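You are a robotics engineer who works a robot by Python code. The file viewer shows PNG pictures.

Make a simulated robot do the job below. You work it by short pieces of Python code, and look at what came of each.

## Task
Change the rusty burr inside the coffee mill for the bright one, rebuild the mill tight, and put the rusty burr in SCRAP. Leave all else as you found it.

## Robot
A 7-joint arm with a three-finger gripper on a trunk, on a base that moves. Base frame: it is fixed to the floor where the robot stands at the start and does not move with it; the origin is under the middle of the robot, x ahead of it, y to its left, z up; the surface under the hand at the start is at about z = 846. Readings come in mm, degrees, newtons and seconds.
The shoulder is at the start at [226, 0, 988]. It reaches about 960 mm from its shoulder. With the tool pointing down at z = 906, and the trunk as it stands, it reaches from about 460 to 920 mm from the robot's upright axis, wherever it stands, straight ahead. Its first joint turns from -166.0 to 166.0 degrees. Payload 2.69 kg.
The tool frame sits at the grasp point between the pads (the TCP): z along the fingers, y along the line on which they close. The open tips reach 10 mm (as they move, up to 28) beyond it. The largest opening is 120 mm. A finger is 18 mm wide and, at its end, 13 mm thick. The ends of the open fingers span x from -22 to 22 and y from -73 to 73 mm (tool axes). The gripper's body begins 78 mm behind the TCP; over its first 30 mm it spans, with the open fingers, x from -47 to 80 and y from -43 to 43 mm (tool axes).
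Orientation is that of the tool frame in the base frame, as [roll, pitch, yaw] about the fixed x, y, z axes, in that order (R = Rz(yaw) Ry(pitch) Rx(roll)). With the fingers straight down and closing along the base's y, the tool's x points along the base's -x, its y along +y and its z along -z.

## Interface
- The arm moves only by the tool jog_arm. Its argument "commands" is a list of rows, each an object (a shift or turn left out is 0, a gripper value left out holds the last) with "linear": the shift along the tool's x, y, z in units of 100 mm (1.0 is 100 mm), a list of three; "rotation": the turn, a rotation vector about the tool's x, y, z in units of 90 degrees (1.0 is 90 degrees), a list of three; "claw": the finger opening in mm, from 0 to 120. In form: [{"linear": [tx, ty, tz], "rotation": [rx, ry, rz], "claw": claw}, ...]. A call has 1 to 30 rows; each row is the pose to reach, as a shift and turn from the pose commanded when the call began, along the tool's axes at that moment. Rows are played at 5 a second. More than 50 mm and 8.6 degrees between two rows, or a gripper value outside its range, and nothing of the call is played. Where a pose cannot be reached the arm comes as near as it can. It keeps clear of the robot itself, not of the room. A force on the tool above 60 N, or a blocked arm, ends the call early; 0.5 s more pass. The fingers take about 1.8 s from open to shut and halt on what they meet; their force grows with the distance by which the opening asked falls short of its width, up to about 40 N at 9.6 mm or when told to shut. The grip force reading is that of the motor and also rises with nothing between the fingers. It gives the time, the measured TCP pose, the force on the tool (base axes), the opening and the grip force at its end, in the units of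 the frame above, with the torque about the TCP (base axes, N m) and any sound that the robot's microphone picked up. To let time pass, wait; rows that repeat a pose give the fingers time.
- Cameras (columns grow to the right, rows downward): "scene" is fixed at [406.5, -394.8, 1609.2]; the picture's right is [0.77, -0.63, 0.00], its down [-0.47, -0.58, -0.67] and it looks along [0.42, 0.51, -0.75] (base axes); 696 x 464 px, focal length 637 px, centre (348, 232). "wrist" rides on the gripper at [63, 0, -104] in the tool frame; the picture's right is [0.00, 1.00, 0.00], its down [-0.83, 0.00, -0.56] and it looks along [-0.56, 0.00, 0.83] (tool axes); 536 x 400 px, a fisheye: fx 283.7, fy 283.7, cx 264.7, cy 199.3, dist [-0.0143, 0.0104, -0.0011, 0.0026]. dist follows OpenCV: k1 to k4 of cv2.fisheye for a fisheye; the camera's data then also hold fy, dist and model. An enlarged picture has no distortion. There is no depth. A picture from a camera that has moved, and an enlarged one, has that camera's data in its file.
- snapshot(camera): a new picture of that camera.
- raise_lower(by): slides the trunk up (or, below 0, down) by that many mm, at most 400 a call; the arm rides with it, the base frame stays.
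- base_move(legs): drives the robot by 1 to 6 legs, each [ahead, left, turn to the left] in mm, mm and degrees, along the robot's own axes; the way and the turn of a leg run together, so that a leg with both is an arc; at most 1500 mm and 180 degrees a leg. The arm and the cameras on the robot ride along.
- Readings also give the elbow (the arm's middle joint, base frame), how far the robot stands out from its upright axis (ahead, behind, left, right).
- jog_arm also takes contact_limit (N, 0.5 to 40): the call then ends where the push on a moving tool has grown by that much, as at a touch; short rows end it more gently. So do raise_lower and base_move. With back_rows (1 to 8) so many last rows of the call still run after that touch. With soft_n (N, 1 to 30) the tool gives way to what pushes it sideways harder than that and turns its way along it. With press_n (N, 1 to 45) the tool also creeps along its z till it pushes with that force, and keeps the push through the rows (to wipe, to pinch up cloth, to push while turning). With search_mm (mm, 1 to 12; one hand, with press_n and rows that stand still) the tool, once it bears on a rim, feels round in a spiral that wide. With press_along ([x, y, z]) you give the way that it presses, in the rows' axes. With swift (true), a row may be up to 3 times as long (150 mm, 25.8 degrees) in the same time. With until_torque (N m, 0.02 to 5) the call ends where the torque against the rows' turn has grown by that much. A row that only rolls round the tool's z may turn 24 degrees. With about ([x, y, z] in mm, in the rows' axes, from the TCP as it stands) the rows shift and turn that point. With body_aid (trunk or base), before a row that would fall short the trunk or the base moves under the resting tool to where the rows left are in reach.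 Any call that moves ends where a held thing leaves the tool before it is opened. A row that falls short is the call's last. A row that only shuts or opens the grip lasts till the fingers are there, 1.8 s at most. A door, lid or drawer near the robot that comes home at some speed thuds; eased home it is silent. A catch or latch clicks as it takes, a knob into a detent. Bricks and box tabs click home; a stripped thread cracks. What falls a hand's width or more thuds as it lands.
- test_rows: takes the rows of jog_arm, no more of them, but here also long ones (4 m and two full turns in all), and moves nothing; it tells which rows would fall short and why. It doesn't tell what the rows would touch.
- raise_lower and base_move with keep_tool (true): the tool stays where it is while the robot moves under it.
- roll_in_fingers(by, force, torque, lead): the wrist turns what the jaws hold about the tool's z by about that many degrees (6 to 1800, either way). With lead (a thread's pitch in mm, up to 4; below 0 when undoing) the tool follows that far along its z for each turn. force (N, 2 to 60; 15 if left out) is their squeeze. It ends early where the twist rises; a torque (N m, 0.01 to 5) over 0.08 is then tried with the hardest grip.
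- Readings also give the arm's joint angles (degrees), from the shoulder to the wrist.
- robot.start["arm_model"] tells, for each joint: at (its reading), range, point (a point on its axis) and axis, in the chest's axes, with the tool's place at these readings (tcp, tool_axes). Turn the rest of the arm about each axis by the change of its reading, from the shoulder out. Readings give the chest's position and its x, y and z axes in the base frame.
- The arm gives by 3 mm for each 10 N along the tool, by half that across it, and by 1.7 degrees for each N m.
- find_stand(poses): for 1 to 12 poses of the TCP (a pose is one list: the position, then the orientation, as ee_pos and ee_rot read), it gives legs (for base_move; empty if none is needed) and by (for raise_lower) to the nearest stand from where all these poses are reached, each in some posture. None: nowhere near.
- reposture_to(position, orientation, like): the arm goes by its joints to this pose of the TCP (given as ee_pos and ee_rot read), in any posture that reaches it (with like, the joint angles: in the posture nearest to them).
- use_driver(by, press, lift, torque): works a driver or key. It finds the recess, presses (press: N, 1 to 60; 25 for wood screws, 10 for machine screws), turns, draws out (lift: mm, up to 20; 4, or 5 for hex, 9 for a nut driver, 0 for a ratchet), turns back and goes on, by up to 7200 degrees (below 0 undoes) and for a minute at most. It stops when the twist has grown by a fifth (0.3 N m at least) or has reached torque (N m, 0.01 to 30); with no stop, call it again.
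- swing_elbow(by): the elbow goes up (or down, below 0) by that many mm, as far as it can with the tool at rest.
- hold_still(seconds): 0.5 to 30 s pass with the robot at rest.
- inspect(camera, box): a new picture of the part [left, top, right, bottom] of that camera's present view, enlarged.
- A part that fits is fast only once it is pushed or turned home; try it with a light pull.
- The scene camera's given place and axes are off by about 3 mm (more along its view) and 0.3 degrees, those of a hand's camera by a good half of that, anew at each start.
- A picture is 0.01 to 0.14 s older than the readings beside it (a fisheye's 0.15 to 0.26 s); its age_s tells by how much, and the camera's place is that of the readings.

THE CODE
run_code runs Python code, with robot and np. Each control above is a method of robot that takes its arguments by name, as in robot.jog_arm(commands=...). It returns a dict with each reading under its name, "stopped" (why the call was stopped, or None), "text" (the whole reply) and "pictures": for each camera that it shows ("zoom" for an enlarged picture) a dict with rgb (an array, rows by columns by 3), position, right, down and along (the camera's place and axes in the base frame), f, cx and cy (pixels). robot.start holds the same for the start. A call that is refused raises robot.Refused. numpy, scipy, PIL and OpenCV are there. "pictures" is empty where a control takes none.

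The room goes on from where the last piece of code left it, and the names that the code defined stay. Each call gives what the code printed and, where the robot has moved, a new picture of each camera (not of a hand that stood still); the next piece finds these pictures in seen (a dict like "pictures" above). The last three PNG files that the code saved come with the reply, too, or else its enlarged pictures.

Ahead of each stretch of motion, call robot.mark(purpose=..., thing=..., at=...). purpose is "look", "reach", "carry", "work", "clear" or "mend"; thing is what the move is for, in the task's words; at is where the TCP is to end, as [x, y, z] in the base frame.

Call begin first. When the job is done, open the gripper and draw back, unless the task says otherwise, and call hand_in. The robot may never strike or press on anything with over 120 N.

Request:
begin()

```text
The code runs in /workdir/runs/start0.
time: 0.0
ee_pos: [556.7, 33.9, 1056.6]
ee_rot: [-180.0, 0.0, 180.0]
wrist_force: [-0.3, -0.2, 0.9]
ft_torque: [0.01, -0.01, -0.01]
width: 120.1
grip_force: 0.1
joint angles: [-68.8, 109.9, 51.6, 114.1, 53.3, 113.3, 119.9]
elbow: [371.5, 301.9, 1130.2]
trunk travel left (down, up): [-565.0, 49.0]
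robot x, y, heading: [-0.8, 0.1, -0.1]
stands out: [606.0, 306.0, 366.0, 306.0]
chest position: [127.0, 0.4, 987.4]
chest axes: [[1.0, 0.0, 0.0], [0.0, 1.0, 0.0], [0.0, 0.0, 1.0]]
at 0 s; pictures: scene, wrist
```

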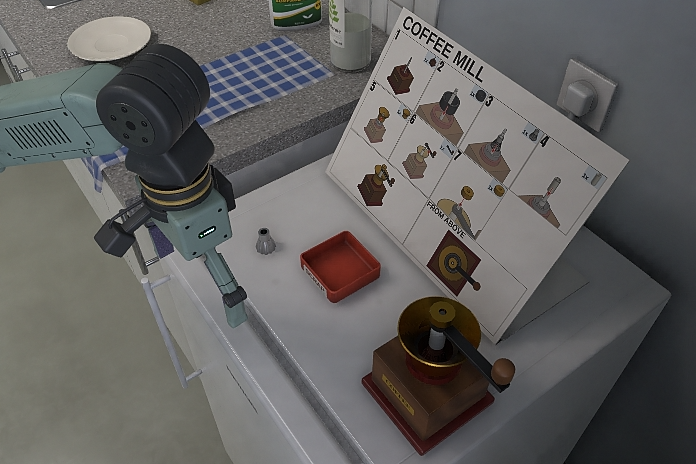

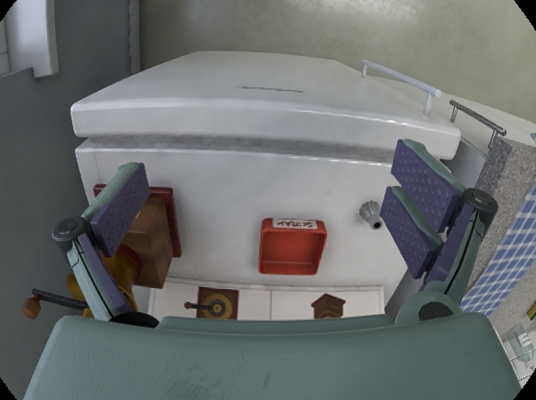

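```python
from PIL import Image
import cv2
def save(p,name):
    Image.fromarray(p['rgb']).save(name)
r=robot.inspect(camera='scene',box=[330,0,630,200]); save(r['pictures']['zoom'],'a.png')
print(r['text'])
r=robot.inspect(camera='scene',box=[330,140,630,340]); save(r['pictures']['zoom'],'b.png')
r=robot.inspect(camera='scene',box=[340,280,550,460]); save(r['pictures']['zoom'],'c.png')
print({k:v for k,v in r['pictures']['zoom'].items() if k!='rgb'}, r['pictures']['zoom']['rgb'].shape)
print(robot.start.keys()); print(robot.start['arm_model'])
```

```text
2.32 times; it has an f, cx and cy of its own
{'position': array([ 406.5, -394.8, 1609.2]), 'right': array([ 0.7737, -0.6336,  0.    ]), 'down': array([-0.4729, -0.5775, -0.6654]), 'along': array([ 0.4216,  0.5148, -0.7464]), 'f': 1643.1, 'cx': 98.0, 'cy': -123.7, 'age_s': 0.051} (464, 696, 3)
dict_keys(['stopped', 'text', 'time', 'ee_pos', 'ee_rot', 'wrist_force', 'ft_torque', 'width', 'grip_force', 'joint angles', 'elbow', 'trunk travel left (down, up)', 'robot x, y, heading', 'stands out', 'chest position', 'chest axes', 'pictures', 'arm_model'])
{'at': [-68.78, 109.87, 51.55, 114.1, 53.29, 113.25, 119.89], 'range': [[-164.0, 164.0], [-66.0, 124.0], [-147.0, 147.0], [2.0, 147.0], [-164.0, 164.0], [-115.0, 115.0], [-172.0, 172.0]], 'point': [[100.0, 0.0, 100.0], [100.0, 0.0, 0.0], [136.8, 94.7, 36.7], [245.6, 298.7, 143.0], [318.7, 228.2, 207.9], [430.7, 33.2, 304.6], [430.7, 33.2, 234.6]], 'axis': [[0.0, 0.0, -1.0], [0.9322, -0.362, 0.0], [0.3404, 0.8767, 0.3399], [0.676, 0.0231, -0.7366], [0.4576, -0.7966, 0.395], [0.8671, 0.4981, -0.0001], [0.0, -0.0003, -1.0]], 'slides': [False, False, False, False, False, False, False], 'tcp': [430.7, 33.1, 69.2], 'tool_axes': [[-1.0, 0.0003, 0.0], [0.0003, 1.0, -0.0003], [0.0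, -0.0003, -1.0]]}
at 0 s; pictures: a.png, b.png, c.png
```

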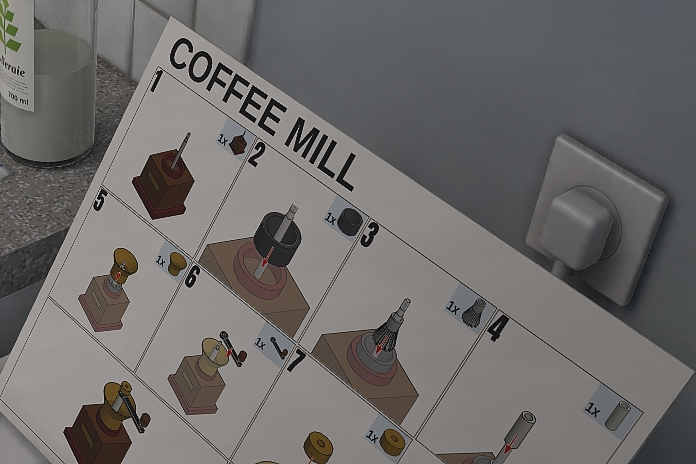

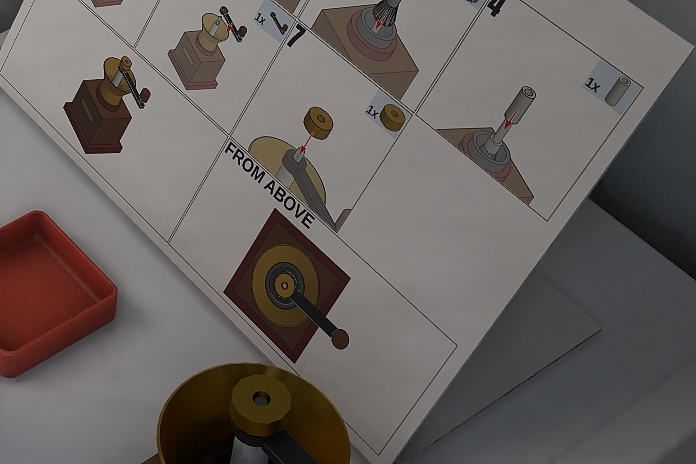

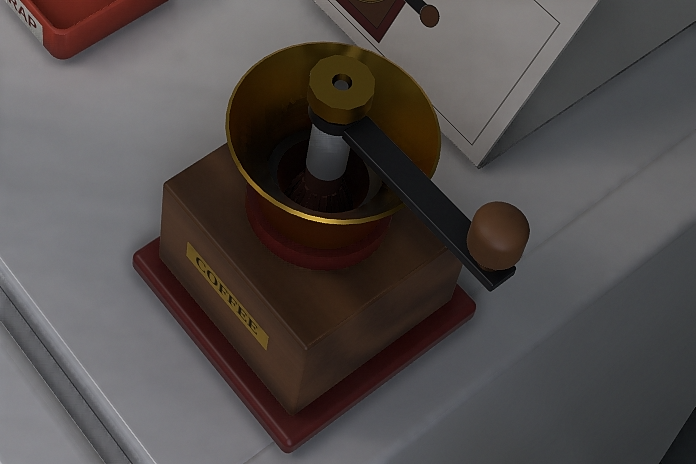

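```python
def zoom(cam,box,name=None,gain=1.0):
    r=robot.inspect(camera=cam,box=box); p=r['pictures']['zoom']
    if name:
        im=np.clip(255*(p['rgb']/255.)**(1/gain),0,255).astype(np.uint8)
        Image.fromarray(im).save(name)
    return p
def G(im,g): return np.clip(255*(im/255.)**(1/g),0,255).astype(np.uint8)
ims=[G(zoom('scene',b)['rgb'],1.3) for b in ([365,35,461,99],[410,75,506,139],[455,115,551,179],[510,160,606,224])]
Image.fromarray(np.vstack([np.hstack(ims[:2]),np.hstack(ims[2:])])).save('a.png')
ims=[G(zoom('scene',b)['rgb'],1.3) for b in ([340,90,436,154],[380,125,476,189],[420,175,516,239],[400,228,505,298])]
Image.fromarray(np.vstack([np.hstack(ims[:2]),np.hstack(ims[2:])])).save('b.png')
ims=[G(zoom('scene',b)['rgb'],1.6) for b in ([395,288,491,352],[390,320,486,384],[430,335,526,399],[220,210,316,274])]
Image.fromarray(np.vstack([np.hstack(ims[:2]),np.hstack(ims[2:])])).save('c.png')
```

```text
at 0 s; pictures: a.png, b.png, c.png
```

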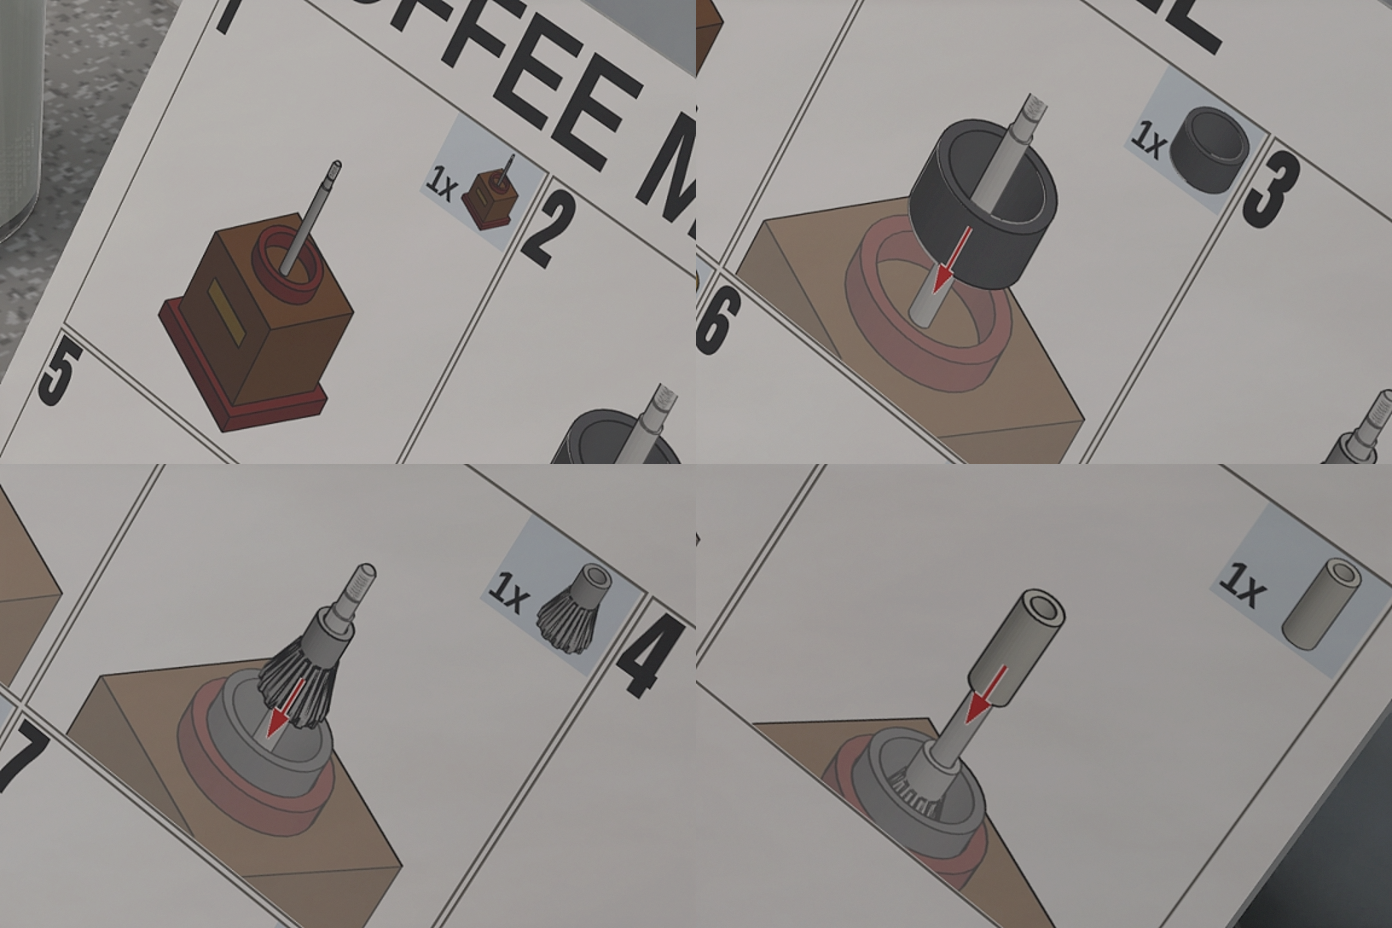

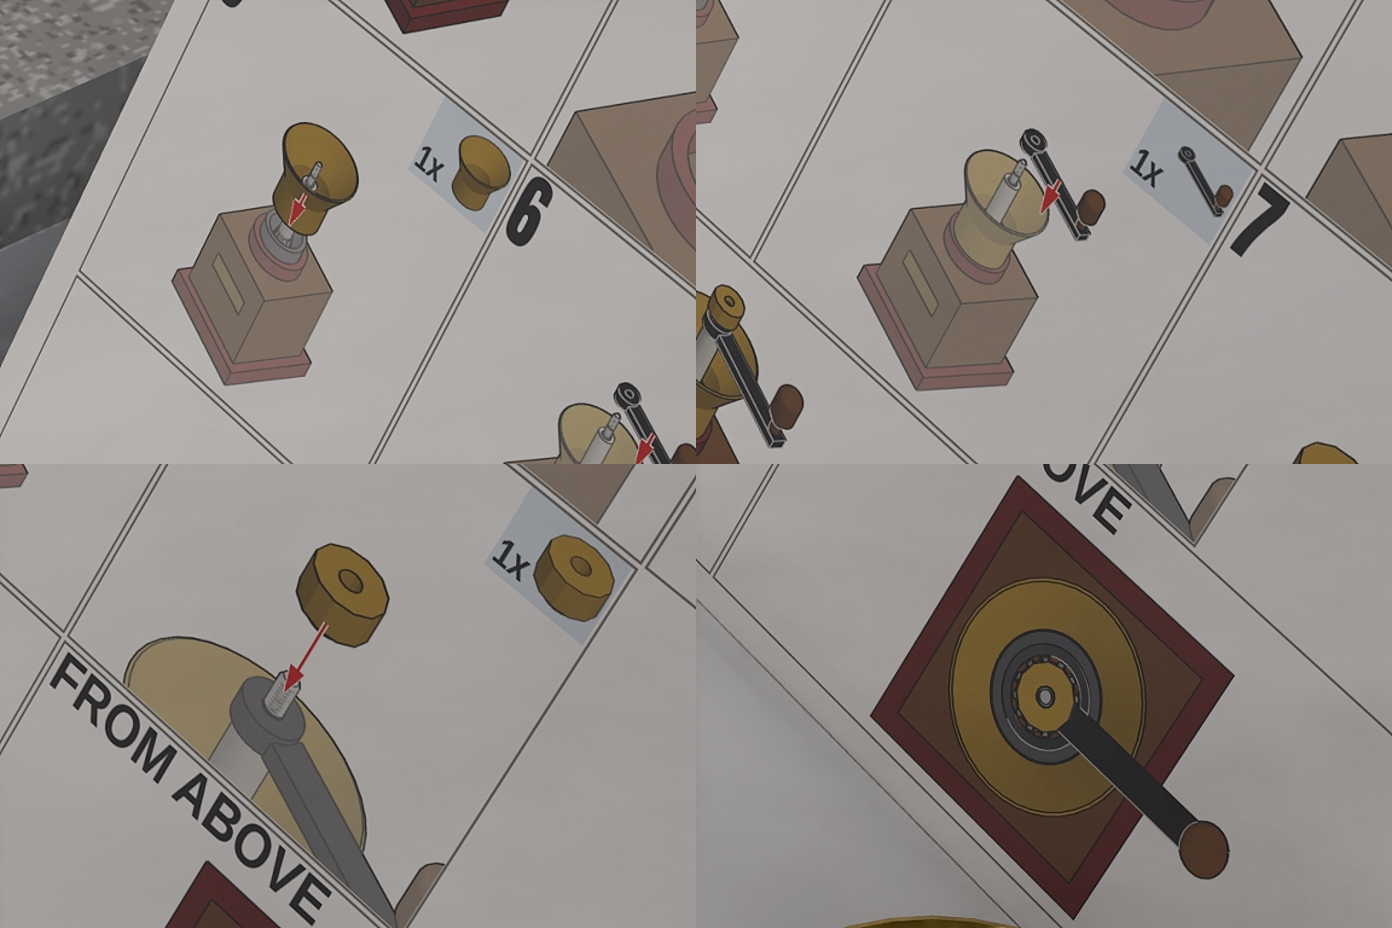

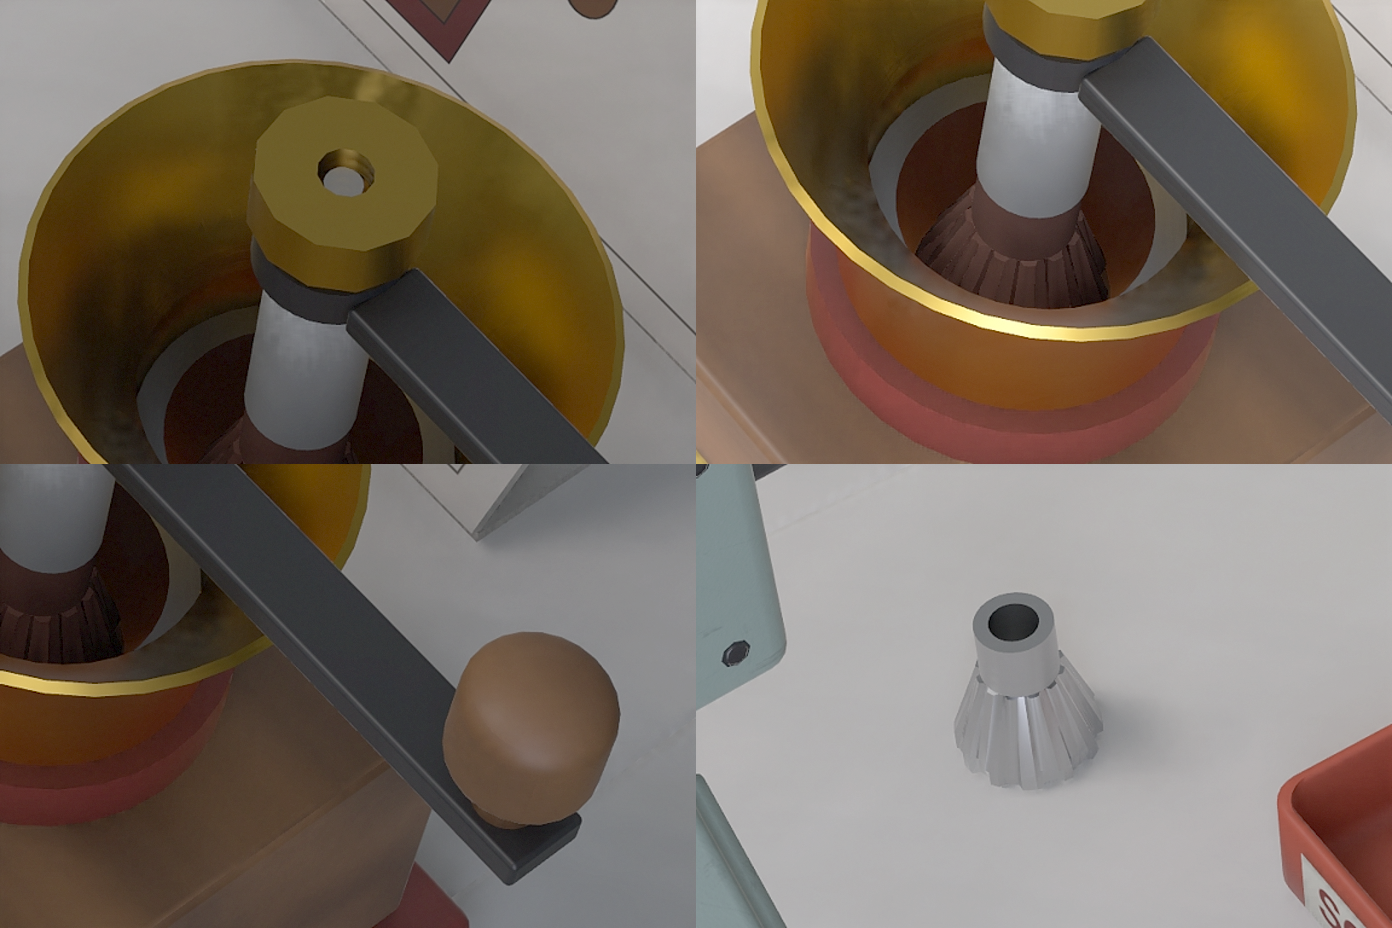

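```python
W0=robot.start['pictures']['wrist']; S0=robot.start['pictures']['scene']
print({k:v for k,v in W0.items() if k!='rgb'})
wa=zoom('wrist',[10,170,210,330],'a.png',1.5)
wb=zoom('wrist',[330,180,420,247],'b.png',1.3)
wc=zoom('wrist',[240,200,350,290],'c.png',1.3)
for w in (wa,wb,wc): print({k:v for k,v in w.items() if k!='rgb'},w['rgb'].shape)
```

```text
{'position': array([ 493. ,   33.5, 1160.9]), 'right': array([-4.3e-03,  1.0e+00, -8.0e-04]), 'down': array([0.8315, 0.0041, 0.5555]), 'along': array([ 0.5554,  0.0018, -0.8315]), 'f': 283.7, 'cx': 264.7, 'cy': 199.3, 'fy': 283.7, 'dist': array([-0.0143,  0.0104, -0.0011,  0.0026]), 'model': 'fisheye', 'age_s': 0.17}
{'position': array([ 493. ,   33.5, 1160.9]), 'right': array([-4.3e-03,  1.0e+00, -8.0e-04]), 'down': array([0.8315, 0.0041, 0.5555]), 'along': array([ 0.5554,  0.0018, -0.8315]), 'f': 438.0, 'cx': 621.7, 'cy': 140.3, 'age_s': 0.17} (536, 536, 3)
{'position': array([ 493. ,   33.5, 1160.9]), 'right': array([-4.3e-03,  1.0e+00, -8.0e-04]), 'down': array([0.8315, 0.0041, 0.5555]), 'along': array([ 0.5554,  0.0018, -0.8315]), 'f': 1394.2, 'cx': -327.3, 'cy': 188.2, 'age_s': 0.17} (536, 536, 3)
{'position': array([ 493. ,   33.5, 1160.9]), 'right': array([-4.3e-03,  1.0e+00, -8.0e-04]), 'down': array([0.8315, 0.0041, 0.5555]), 'along': array([ 0.5554,  0.0018, -0.8315]), 'f': 1296.8, 'cx': 117.5, 'cy': 44.1, 'age_s': 0.17} (536, 536, 3)
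at 0 s; pictures: a.png, b.png, c.png
```

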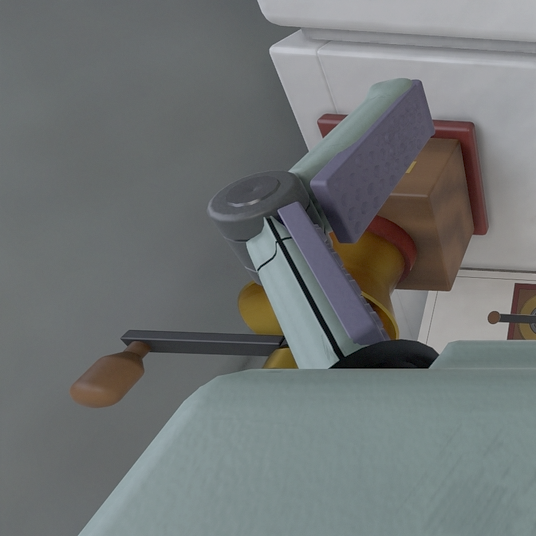

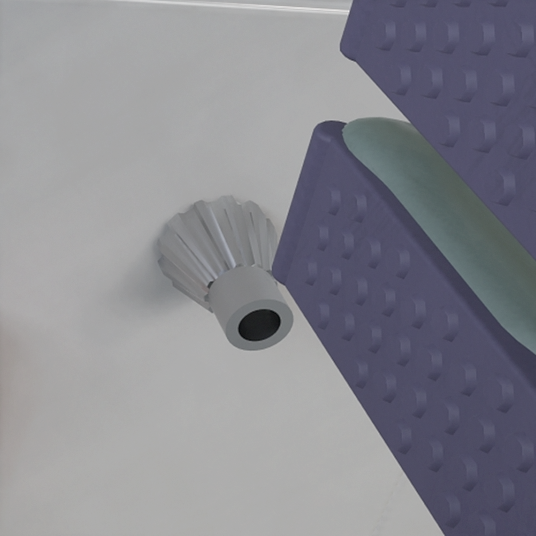

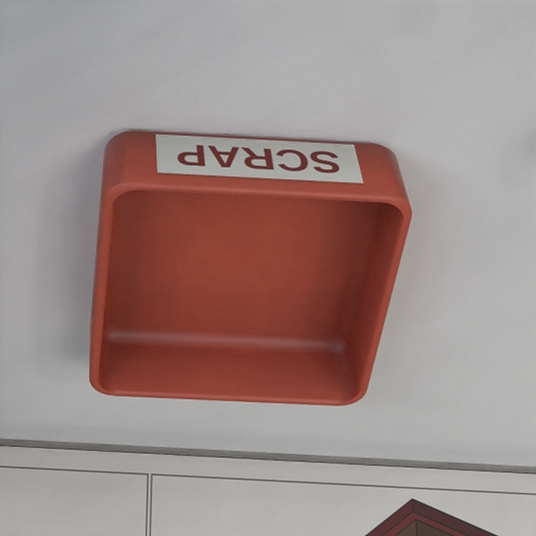

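```python
from scipy.spatial.transform import Rotation as Rot
from scipy.optimize import least_squares
np.set_printoptions(precision=2,suppress=True,linewidth=160)
def ray(p,u,v):
    if p.get('model')=='fisheye':
        K=np.array([[p['f'],0,p['cx']],[0,p['fy'],p['cy']],[0,0,1.]])
        x,y=cv2.fisheye.undistortPoints(np.array([[[u,v]]],float),K,np.array(p['dist'],float))[0,0]
    else:
        x=(u-p['cx'])/p['f']; y=(v-p['cy'])/p['f']
    d=np.array(p['along'])+x*np.array(p['right'])+y*np.array(p['down'])
    return np.array(p['position'],float), d/np.linalg.norm(d)
def onz(p,u,v,z):
    o,d=ray(p,u,v); return o+d*(z-o[2])/d[2]
def proj(p,X):
    X=np.atleast_2d(np.array(X,float))-np.array(p['position'])
    c=np.stack([X@np.array(p['right']),X@np.array(p['down']),X@np.array(p['along'])],1)
    if p.get('model')=='fisheye':
        r=np.hypot(c[:,0],c[:,1]); th=np.arctan2(r,c[:,2]); k=p['dist']
        td=th*(1+k[0]*th**2+k[1]*th**4+k[2]*th**6+k[3]*th**8)
        return np.stack([p['cx']+p['f']*td*c[:,0]/r,p['cy']+p['fy']*td*c[:,1]/r],1)
    return np.stack([p['cx']+p['f']*c[:,0]/c[:,2],p['cy']+p['f']*c[:,1]/c[:,2]],1)
def tri(*obs):
    A=np.zeros((3,3));b=np.zeros(3);rs=[]
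    for p,u,v in obs:
        o,d=ray(p,u,v);M=np.eye(3)-np.outer(d,d);A+=M;b+=M@o;rs.append((o,M))
    X=np.linalg.solve(A,b)
    return X,[round(float(np.linalg.norm(M@(X-o))),2) for o,M in rs]
sb=zoom('scene',[220,210,316,274]); sm=zoom('scene',[340,280,550,460]); sn=zoom('scene',[395,288,491,352]); sk=zoom('scene',[430,335,526,399]); sh=zoom('scene',[390,320,486,384])
print('burr top',tri((sb,1014-696,622-464),(wb,259,325)))
print('crank end corner',tri((sk,511,866-464),(wa,122,338)), tri((sk,509,884-464),(wa,128,330)))
print('base corner near left',tri((sm,134,256),(wa,473,124)))
for n,(u,v) in dict(a=(134,256),b=(289,447),c=(476,308)).items(): print(n,onz(sm,u,v,856))
for n,(u,v) in dict(sheetL=(326,173),sheetR=(496,343),tabBackR=(671,293),tabFrontL=(172,250),tab=(365,462),tabR=(566,462),tabBL=(326,158)).items(): print(n,onz(S0,u,v,846))
for n,(u,v) in dict(frontR=(76,148),frontL=(440,160),sheetL=(383,286),sheetR=(160,277),doorR=(72,104),doorL=(460,128)).items(): print(n,onz(W0,u,v,846))
st=zoom('scene',[285,222,405,312],'a.png',1.4)
```

```text
burr top (array([713.64, 180.5 , 891.42]), [0.46, 0.46])
crank end corner (array([ 726.12, -251.22, 1015.4 ]), [1.04, 1.04]) (array([ 725.99, -251.95, 1010.77]), [0.77, 0.77])
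base corner near left (array([681.7 , -87.43, 855.87]), [0.35, 0.35])
a [682.01 -87.33 856.  ]
b [ 674.09 -209.44  856.  ]
c [ 795.15 -217.13  856.  ]
sheetL [895.38 262.88 846.  ]
sheetR [ 865.77 -158.38  846.  ]
tabBackR [1130.44 -264.35  846.  ]
tabFrontL [600.6  276.89 846.  ]
tab [ 616.62 -170.82  846.  ]
tabR [ 805.37 -325.39  846.  ]
tabBL [919.52 293.77 846.  ]
frontR [ 618.05 -230.99  846.  ]
frontL [635.81 279.93 846.  ]
sheetL [900.48 259.97 846.  ]
sheetR [ 872.24 -153.31  846.  ]
doorR [ 554.41 -218.95  846.  ]
doorL [584.92 300.45 846.  ]
at 0 s; pictures: a.png
```

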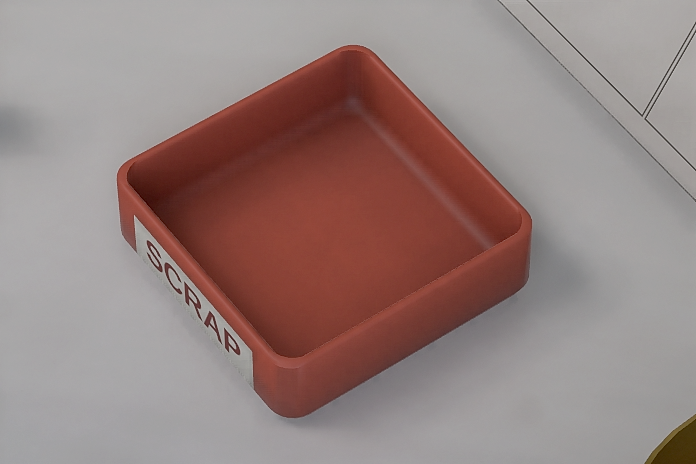

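```python
AX=np.array([738.6,-152.2])
def onaxis(p,u,v,ax=None):
    ax=AX if ax is None else np.array(ax)
    o,d=ray(p,u,v); t=((ax-o[:2])@d[:2])/(d[:2]@d[:2]); X=o+t*d
    return X
def width(p,a,b,z): return np.linalg.norm(onz(p,*a,z)-onz(p,*b,z))
X=onaxis(sn,346,172); print('nut top',X,'dia',width(sn,(254,172),(438,172),X[2]),'hole',width(sn,(318,172),(375,172),X[2]))
X=onaxis(sn,344,184); print('shaft top',X, width(sn,(323,184),(365,184),X[2]))
def fitcirc(p,pts,z):
    P=np.array([onz(p,u,v,z) for u,v in pts])[:,:2]
    A=np.c_[2*P,np.ones(len(P))]; s=np.linalg.lstsq(A,(P**2).sum(1),rcond=None)[0]
    r=np.sqrt(s[2]+s[0]**2+s[1]**2); return s[:2],r,np.std(np.linalg.norm(P-s[:2],axis=1))
def fitzr(obs,ax=None,z0=980):
    ax=AX if ax is None else np.array(ax)
    f=lambda q:[np.linalg.norm(onz(p,u,v,q[0])[:2]-ax)-q[1] for p,u,v in obs]
    s=least_squares(f,[z0,20]); return s.x,np.round(s.fun,2)
print('hopper rim',fitzr([(sn,19,295),(sn,300,60),(sn,624,320),(sn,66,160),(sn,560,175),(sh,1070-696,340),(sh,850-696,262),(sh,1250-696,293)]))
print('sleeve bottom',fitzr([(sh,976-696,170),(sh,1033-696,218),(sh,1088-696,183),(sh,992-696,204),(sh,1070-696,208)]))
print('burr neck bottom',fitzr([(sh,970-696,212),(sh,1025-696,261),(sh,1079-696,226)]))
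print('ring top inner',fitzr([(sh,897-696,190),(sh,925-696,130),(sh,975-696,103),(sh,1155-696,215),(sh,1135-696,275),(sh,1140-696,160)]))
print('ring top outer',fitzr([(sh,868-696,165),(sh,905-696,108),(sh,980-696,74),(sh,1187-696,235)]))
print('hub bottom',fitzr([(sn,251,262),(sn,270,300),(sn,300,318),(sn,340,324)]))
print('nut bottom',fitzr([(sn,247,222),(sn,258,252),(sn,290,281),(sn,338,291),(sn,384,284)]))
print('red collar top',fitzr([(sh,808-696,262),(sh,860-696,375),(sh,950-696,425),(sh,1030-696,435),(sh,1150-696,400),(sh,1205-696,345)]))
print('body top',onaxis(sm,(164+461)/2,(183+262)/2))
print('tray',tri((st,120,172),(wc,412,205)),tri((st,352,44),(wc,362,404)),tri((st,531,222),(wc,90,392)),tri((st,288,366),(wc,103,186)))
print('knob top',tri((sk,535,700-464),(wa,92,392)))
bx=[713.64,180.5]
print('burr top outer',fitzr([(sb,973-696,622-464),(sb,1054-696,622-464),(sb,1014-696,592-464),(sb,1014-696,653-464)],bx,890))
print('burr top inner',fitzr([(sb,988-696,622-464),(sb,1040-696,622-464),(sb,1014-696,603-464),(sb,1014-696,641-464)],bx,890))
print('burr neck bot',fitzr([(sb,978-696,672-464),(sb,1057-696,672-464),(sb,1018-696,697-464)],bx,890))
print('burr bot',fitzr([(sb,954-696,740-464),(sb,1104-696,725-464),(sb,1030-696,790-464),(sb,975-696,772-464),(sb,1080-696,772-464)],bx,850))
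```

```text
nut top [ 738.72 -152.36 1031.91] dia 27.706152056126278 hole 8.582884060865203
shaft top [ 738.75 -152.4  1028.76] 6.345538347769526
hopper rim (array([995.47,  47.23]), array([-0.37, -0.09,  0.21, -0.42,  0.45, -0.12,  0.47, -0.13]))
sleeve bottom (array([967.  ,   9.04]), array([ 0.03, -0.18,  0.  ,  0.37, -0.22]))
burr neck bottom (array([954.  ,   8.95]), array([-0.14,  0.03,  0.11]))
ring top inner (array([956.32,  20.95]), array([-0.03, -0.01, -0.33,  0.01, -0.05,  0.41]))
ring top outer (array([955.4 ,  26.33]), array([-0.  ,  0.05, -0.03, -0.02]))
hub bottom (array([926.07,  46.74]), array([ 7.17, -0.58, -3.61, -2.97]))
nut bottom (array([930.13,  52.01]), array([ 7.54,  1.3 , -4.28, -4.47, -0.09]))
red collar top (array([941.44,  34.11]), array([ 0.44,  1.34,  0.22, -0.75, -0.95, -0.3 ]))
body top [ 738.06 -151.47  914.19]
tray (array([735.69, 117.98, 878.78]), [0.5, 0.5]) (array([817.49, 112.47, 880.69]), [0.28, 0.28]) (array([812.7 ,  26.36, 881.43]), [0.68, 0.68]) (array([727.99,  30.54, 881.61]), [0.63, 0.63])
knob top (array([ 731.7 , -243.63, 1043.3 ]), [0.07, 0.07])
burr top outer (array([892.03,   8.48]), array([ 0.03, -0.14,  0.04,  0.07]))
burr top inner (array([892.12,   5.36]), array([ 0.01,  0.08, -0.04, -0.05]))
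burr neck bot (array([878.46,   8.61]), array([ 0.3 , -0.51,  0.21]))
burr bot (array([856.78,  15.91]), array([ 0.3 , -0.15,  0.21, -0.45,  0.1 ]))
at 0 s; pictures: none, as the robot has not moved
```

```python
print('hub bottom',fitzr([(sn,251,262),(sn,270,300),(sn,300,318),(sn,340,324)],z0=1012))
print('nut bottom',fitzr([(sn,247,222),(sn,258,252),(sn,290,281),(sn,338,291),(sn,384,284)],z0=1020))
for z in (1015,1017,1018):
    print(z,[onz(sn,349,313,z),onz(sn,417,269,z),onz(sk,511,866-464,z),onz(sk,579,816-464,z)])
last=robot.start
def Rz(az): return Rot.from_euler('xyz',[180,0,az],degrees=True)
def pose(r=None):
    r=r or last
    return np.array(r['ee_pos'],float),Rot.from_euler('xyz',r['ee_rot'],degrees=True)
def show(r):
    print('t',r['time'],'pos',r['ee_pos'],'rot',r['ee_rot'],'F',r['wrist_force'],'T',r['ft_torque'],'w',r['width'],'g',r['grip_force'],'stop',r['stopped'])
    print('   j',r['joint angles'],'trunk',r['trunk travel left (down, up)'])
    for l in r['text'].split('\n'):
        if not any(l.startswith(k) for k in ('time','ee_','wrist_force','ft_torque','width','grip_force','joint','elbow','trunk','robot x','stands','chest')): print('   >',l)
def rowto(P,R,claw=None,base=None):
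    p0,R0=base or pose()
    d={'linear':[float(x) for x in R0.inv().apply(np.array(P,float)-p0)/100],'rotation':[float(x) for x in (R0.inv()*R).as_rotvec(degrees=True)/90]}
    if claw is not None: d['claw']=float(claw)
    return d
def path(wps,R1=None,claw=None,step=36,blend=30,cspan=(0,1),rspan=(0,1),rstep=7.8):
    """smooth rows from the present pose through waypoints (corners rounded, eased at both ends)"""
    p0,R0=pose(); R1=R0 if R1 is None else R1
    W=[p0]+[np.array(w,float) for w in wps]; pts=[W[0]]
    for i in range(1,len(W)-1):
        a,b,c=W[i-1],W[i],W[i+1]
        la,lc=np.linalg.norm(a-b),np.linalg.norm(c-b)
        bl=blend[i-1] if hasattr(blend,'__len__') else blend
        A=b+(a-b)/la*min(bl,la*(0.5 if i>1 else 1)); C=b+(c-b)/lc*min(bl,lc*(0.5 if i<len(W)-2 else 1))
        for t in np.linspace(0,1,15): pts.append((1-t)**2*A+2*t*(1-t)*b+t*t*C)
    pts.append(W[-1]); pts=np.array(pts)
    s=np.r_[0,np.cumsum(np.linalg.norm(np.diff(pts,axis=0),axis=1))]; L=s[-1]
    rv=(R0.inv()*R1).as_rotvec(degrees=True); ang=np.linalg.norm(rv)
    for n in range(2,31):
        v=np.minimum(1,np.minimum(np.arange(1,n+1),np.arange(n,0,-1))/3.0); u=np.cumsum(v)/v.sum()
        ur=np.clip((u-rspan[0])/(rspan[1]-rspan[0]),0,1)
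        if np.max(np.diff(np.r_[0,u]))*L<=step and np.max(np.diff(np.r_[0,ur]))*ang<=rstep: break
    rows=[]; w0=last['width']
    for ui,uri in zip(u,ur):
        P=np.array([np.interp(ui*L,s,pts[:,k]) for k in range(3)])
        c=None
        if claw is not None and ui>=cspan[0]: c=claw
        rows.append(rowto(P,R0*Rot.from_rotvec(rv*uri,degrees=True),c))
    return rows
def jog(rows,quiet=False,**k):
    global last
    last=robot.jog_arm(commands=rows,**k)
    if not quiet: show(last)
    return last
AZ=-94.0
for az in (180,AZ):
    rows=[rowto(P,Rz(az)) for P in ([738.6,-152.2,1100],[738.6,-152.2,1048],[738.6,-152.2,985],[738.6,-152.2,1110],[668,10,1100],[668,10,876],[775,-28,906],[713,180,906],[713,180,1100],[738.6,-152.2,1110])]
    print(az,robot.test_rows(commands=rows)['text'])
```

```text
hub bottom (array([1008.39,   11.96]), array([-0.05,  0.19, -0.01, -0.14]))
nut bottom (array([1019.92,   13.75]), array([-0.07,  0.23,  0.37, -0.34, -0.19]))
1015 [array([ 730.55, -163.83, 1015.  ]), array([ 744.17, -164.79, 1015.  ]), array([ 725.25, -251.65, 1015.  ]), array([ 738.62, -252.53, 1015.  ])]
1017 [array([ 729.46, -164.61, 1017.  ]), array([ 743.04, -165.56, 1017.  ]), array([ 724.18, -252.13, 1017.  ]), array([ 737.51, -253.01, 1017.  ])]
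1018 [array([ 728.91, -164.99, 1018.  ]), array([ 742.47, -165.95, 1018.  ]), array([ 723.64, -252.37, 1018.  ]), array([ 736.95, -253.25, 1018.  ])]
180 every row is in reach
-94.0 every row is in reach
at 0 s; pictures: scene, wrist
```

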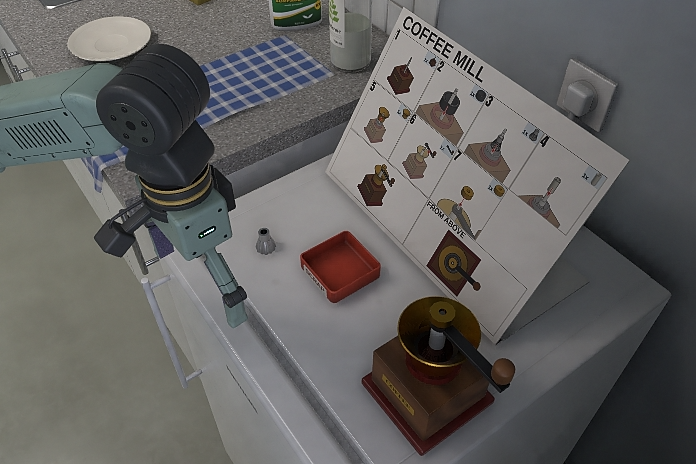

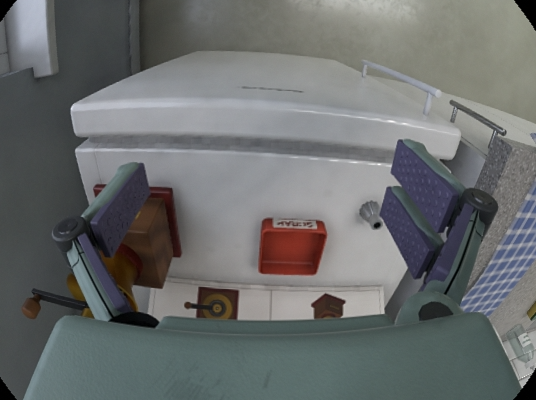

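```python
robot.mark(purpose='reach',thing='nut of the coffee mill',at=[738.6,-152.2,1048])
rows=path([[725,-138,1100],[738.6,-152.2,1078]],Rz(AZ),claw=42,blend=40)
print(len(rows)); jog(rows)
w1=zoom('wrist',[195,130,335,270],'a.png',1.4)
s1=zoom('scene',[375,250,519,346],'b.png',1.4)
```

```text
14
t 3.3 pos [739.4, -152.9, 1078.2] rot [-179.8, 0.1, -94.1] F [0.7, 0.7, 0.7] T [-0.01, 0.03, 0.01] w 42.4 g 0.0 stop None
   j [-25.2, 121.7, 79.3, 71.1, 62.1, 108.7, 40.6] trunk [-565.0, 49.0]
at 3 s; pictures: scene, wrist, a.png, b.png
```

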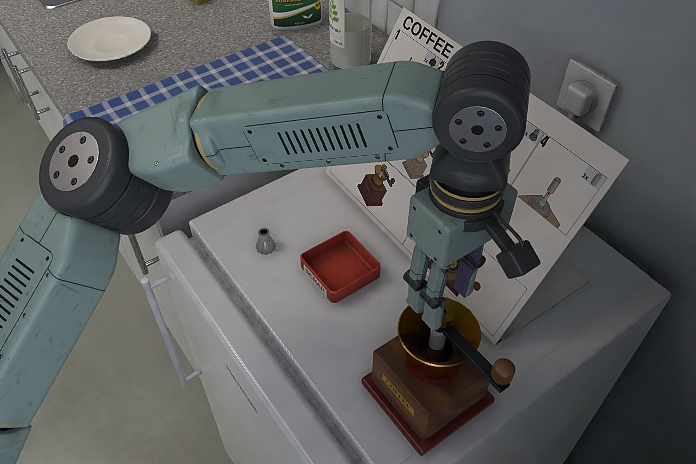

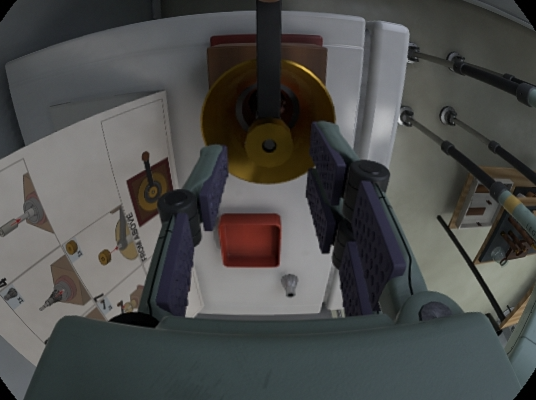

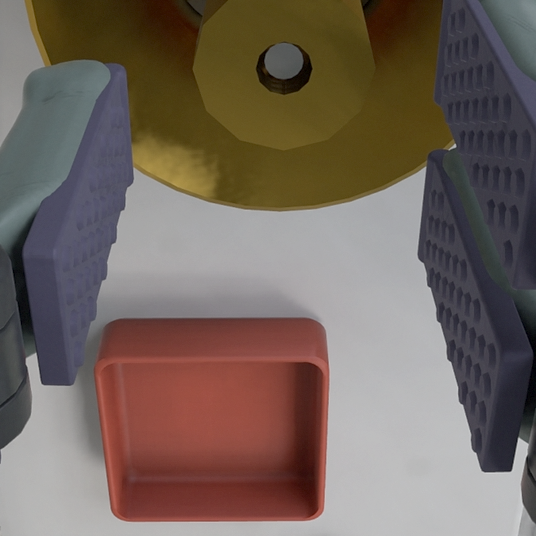

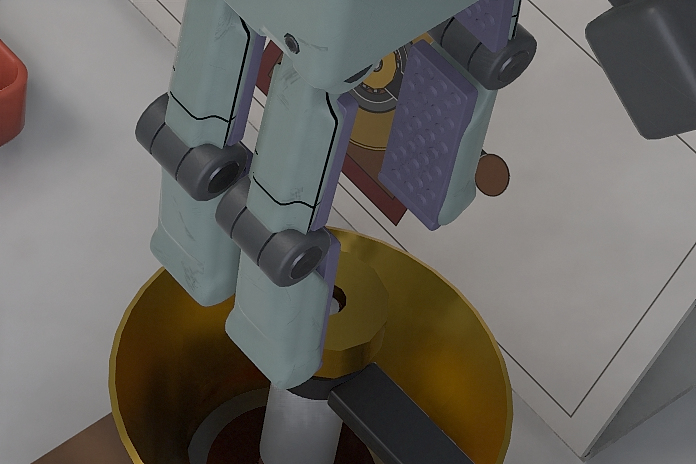

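```python
def totool(X,r=None):
    p,R=pose(r); return R.inv().apply(np.array(X)-p)
print('nut top',tri((sn,346,172),(w1,285,68)))
print('shaft top',tri((sn,344,184),(w1,284.5,61)))
for n,o in dict(tipnear=((s1,433,230),(w1,124,66)),tipfar=((s1,380,180),(w1,133,183))).items():
    X,e=tri(*o); print(n,X,e,totool(X))
print('cam in tool',totool(w1['position']))
w2=zoom('wrist',[195,50,345,200],'a.png',1.5)
w3=zoom('wrist',[220,0,320,100],'b.png',1.8)
w4=zoom('wrist',[265,260,315,310],'c.png',1.3)
L1=last
```

```text
nut top (array([ 736.43, -153.66, 1036.07]), [0.41, 0.41])
shaft top (array([ 736.47, -153.58, 1032.95]), [0.52, 0.52])
tipnear [ 757.32 -162.93 1053.67] [0.39, 0.39] [  8.77 -18.51  24.58]
tipfar [ 758.48 -145.51 1053.48] [0.61, 0.61] [ -8.69 -18.42  24.8 ]
cam in tool [  62.98   -0.38 -103.51]
at 3 s; pictures: a.png, b.png, c.png
```

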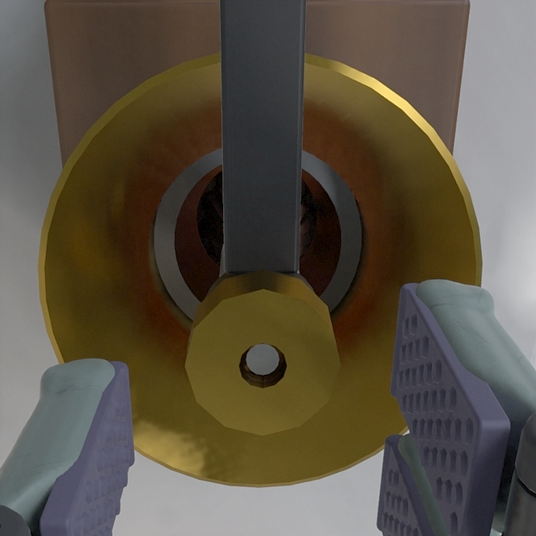

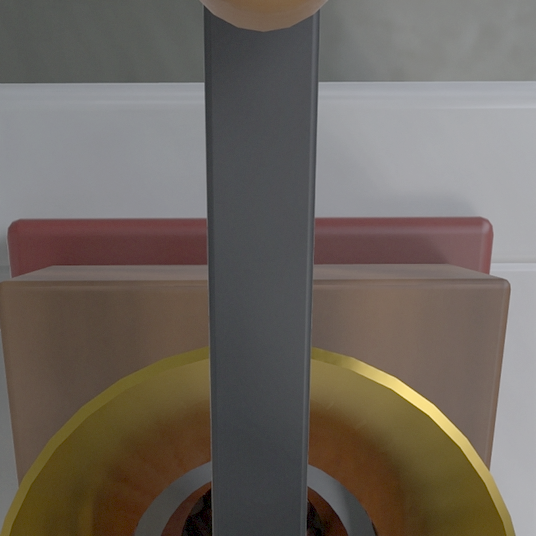

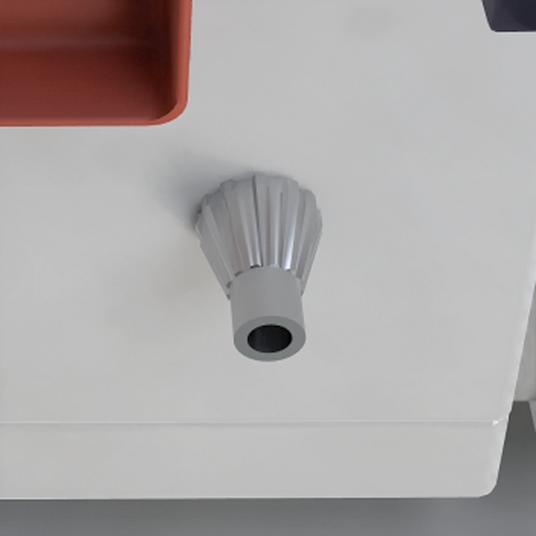

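```python
f1=zoom('wrist',[195,130,255,190],'a.png',1.6)
f2=zoom('wrist',[275,115,365,205],'b.png',1.6)
f3=zoom('scene',[400,255,496,335],'c.png',1.6)
print(f3['rgb'].shape)
```

```text
(464, 696, 3)
at 3 s; pictures: a.png, b.png, c.png
```

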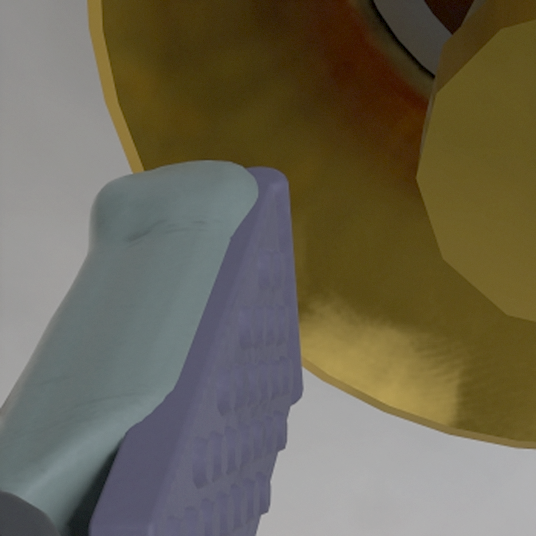

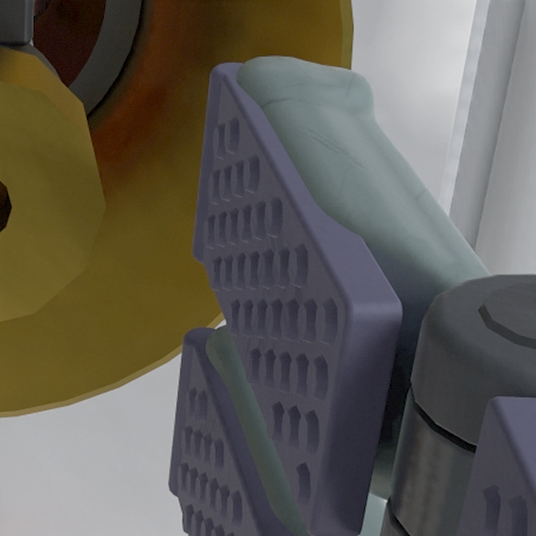

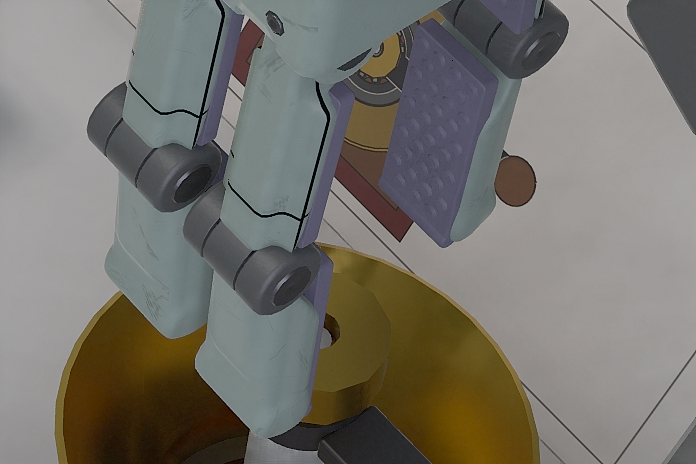

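```python
CAL=np.zeros(12)
def fixcam(p,r=None,cal=None):
    cal=CAL if cal is None else cal
    q=dict(p)
    if abs(p['position'][2]-1609.2)<0.5:
        dR=Rot.from_rotvec(cal[3:6],degrees=True); q['position']=np.array(p['position'])+cal[0:3]
    else:
        C=np.stack([p['right'],p['down'],p['along']],1)
        dR=Rot.from_rotvec(C@cal[9:12],degrees=True); q['position']=np.array(p['position'])+C@cal[6:9]
    for k in ('right','down','along'): q[k]=dR.apply(np.array(p[k]))
    return q
PTS={'nut':[(sn,346,172),(w1,285,68),(w2,263,366)],'shaft':[(sn,344,184),(w1,284.5,61)],
 'burr':[(sb,1014-696,622-464),(wb,259,325),(w4,269.5,338.5)],
 'basec':[(sm,134,256),(wa,473,124)],'basec2':[(sm,289,447),(w3,490,224)],'basec3':[(sm,476,308),(w3,10,226)]}
FING=[(L1,'a',(9,-1,0),[(f1,289,171),(f3,444,250)]),(L1,'a',(-9,-1,0),[(f1,303,398),(f3,379,184)]),
 (L1,'a',(9,-1,1),[(f1,155,528),(f3,487,84)]),(L1,'a',(-9,-1,1),[(f3,417,24),(w1,72,385)]),
 (L1,'a',(22,1,0),[(f2,211,64)]),(L1,'a',(4,1,0),[(f2,192,258)]),(L1,'a',(-4,1,0),[(f2,184,331)]),(L1,'a',(-22,1,0),[(f2,168,493)]),(L1,'a',(22,1,1),[(f2,347,308)]),(L1,'a',(-22,1,1),[(w1,482,472)])]
def rres(p,u,v,X,cal):
    o,d=ray(fixcam(p,cal=cal),u,v); e=(X-o); dist=e@d
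    return (e-dist*d)/(0.2+0.0008*dist)
names=list(PTS)
def res(q):
    cal=q[:12]; out=[cal[:3]/3,cal[3:6]/0.3,cal[6:9]/1.7,cal[9:12]/0.17]
    h,zt,zb,hb=q[12:16]
    for r,_,(x,s,b),obs in FING:
        p,R=pose(r); X=p+R.apply([x,s*(hb if b else h),zb if b else zt])
        for o in obs: out.append(rres(*o,X,cal))
    for i,n in enumerate(names):
        for o in PTS[n]: out.append(rres(*o,q[16+3*i:19+3*i],cal)*(0.5 if 'base' in n else 1))
    return np.concatenate(out)
q0=np.r_[np.zeros(12),21,25,-10,21,np.concatenate([tri(*PTS[n])[0] for n in names])]
s=least_squares(res,q0); sd=np.sqrt(np.diag(np.linalg.inv(s.jac.T@s.jac)))
print(s.cost,s.x[:16],sd[:16],sep='\n')
for i,n in enumerate(names): print(n,s.x[16+3*i:19+3*i],sd[16+3*i:19+3*i])
CAL=s.x[:12].copy()
```

```text
10.936120308549734
[  0.78  -0.42  -0.16  -0.13   0.06  -0.02  -2.63  -2.09  -1.54   0.11   0.2   -0.12  21.23  29.32 -16.45  23.15]
[2.35 1.81 2.38 0.15 0.19 0.19 0.27 0.98 1.35 0.14 0.1  0.12 0.2  1.92 1.75 0.22]
nut [ 738.46 -154.39 1031.92] [0.27 0.81 2.53]
shaft [ 738.44 -154.38 1028.89] [0.36 0.85 2.59]
burr [716.95 183.82 883.04] [0.76 0.81 2.41]
basec [680.74 -89.68 853.15] [1.75 1.18 3.33]
basec2 [ 674.11 -211.17  854.96] [1.02 1.1  4.51]
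basec3 [ 797.01 -218.47  851.55] [1.77 1.14 6.62]
at 3 s; pictures: none, as the robot has not moved
```

```python
L0=robot.start
FING0=[(L0,(9,-1),[(wa,419,80)],0.4),(L0,(-9,-1),[(wa,435,135)],0.4),(L0,(4,1),[(wb,339,56)],1),(L0,(-4,1),[(wb,315,122)],1),(L0,(-22,1),[(wb,270,283)],1)]
def res2(q):
    out=[res(q[:-2])]; cal=q[:12]; h0,z0=q[-2:]
    for r,(x,s),obs,wt in FING0:
        p,R=pose(r); X=p+R.apply([x,s*h0,z0])
        for o in obs: out.append(wt*rres(*o,X,cal))
    out.append([(h0-60)/0.5,(z0-10)/0.7,(q[13]-27.3)/0.8])
    return np.concatenate(out)
s=least_squares(res2,np.r_[q0,60,10]); sd=np.sqrt(np.diag(np.linalg.inv(s.jac.T@s.jac)))
print(s.cost,s.x[:16],sd[:16],s.x[-2:],sep='\n')
for i,n in enumerate(names): print(n,s.x[16+3*i:19+3*i],sd[16+3*i:19+3*i])
CAL=s.x[:12].copy()
print(np.linalg.norm(s.fun[12:-3].reshape(-1,3),axis=1))
```

```text
18.015774558661846
[  1.33  -0.22   0.06  -0.08   0.04  -0.01  -2.62  -1.15  -2.09   0.07   0.22  -0.07  21.07  27.22 -18.16  22.97]
[2.32 1.79 2.32 0.15 0.19 0.18 0.26 0.44 0.74 0.14 0.1  0.11 0.17 0.57 0.6  0.19]
[60.17 10.22]
nut [ 738.4  -154.21 1033.8 ] [0.26 0.8  1.84]
shaft [ 738.38 -154.19 1030.78] [0.36 0.84 1.91]
burr [717.01 183.51 885.05] [0.74 0.78 1.49]
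basec [681.04 -89.32 854.68] [1.73 1.16 2.86]
basec2 [ 674.18 -210.57  857.22] [1.   1.04 3.97]
basec3 [ 796.55 -217.89  854.1 ] [1.73 1.07 6.18]
[0.91 1.11 0.42 0.64 0.82 1.37 0.49 1.17 0.21 0.68 0.75 1.09 1.47 0.99 0.32 0.21 0.32 0.45 0.19 0.43 1.09 1.04 1.18 0.67 0.38 0.21 0.19 0.1  1.44 0.96 0.24
 2.38 1.77]
at 3 s; pictures: none, as the robot has not moved
```

```python
AX=np.array([738.4,-154.3])
robot.mark(purpose='reach',thing='nut of the coffee mill',at=[*AX,1051])
jog(path([[*AX,1051]],Rz(AZ),step=9))
L2=last
w5=zoom('wrist',[205,110,335,240],'a.png',1.5)
s5=zoom('scene',[395,280,501,351],'b.png',1.6)
```

```text
t 5.0 pos [737.3, -155.6, 1049.7] rot [179.9, 0.1, -94.2] F [-0.9, 0.0, -0.1] T [0.0, -0.02, 0.0] w 42.4 g 0.1 stop None
   j [-26.8, 119.7, 79.7, 75.5, 62.7, 106.0, 38.9] trunk [-565.0, 49.0]
at 5 s; pictures: scene, wrist, a.png, b.png
```

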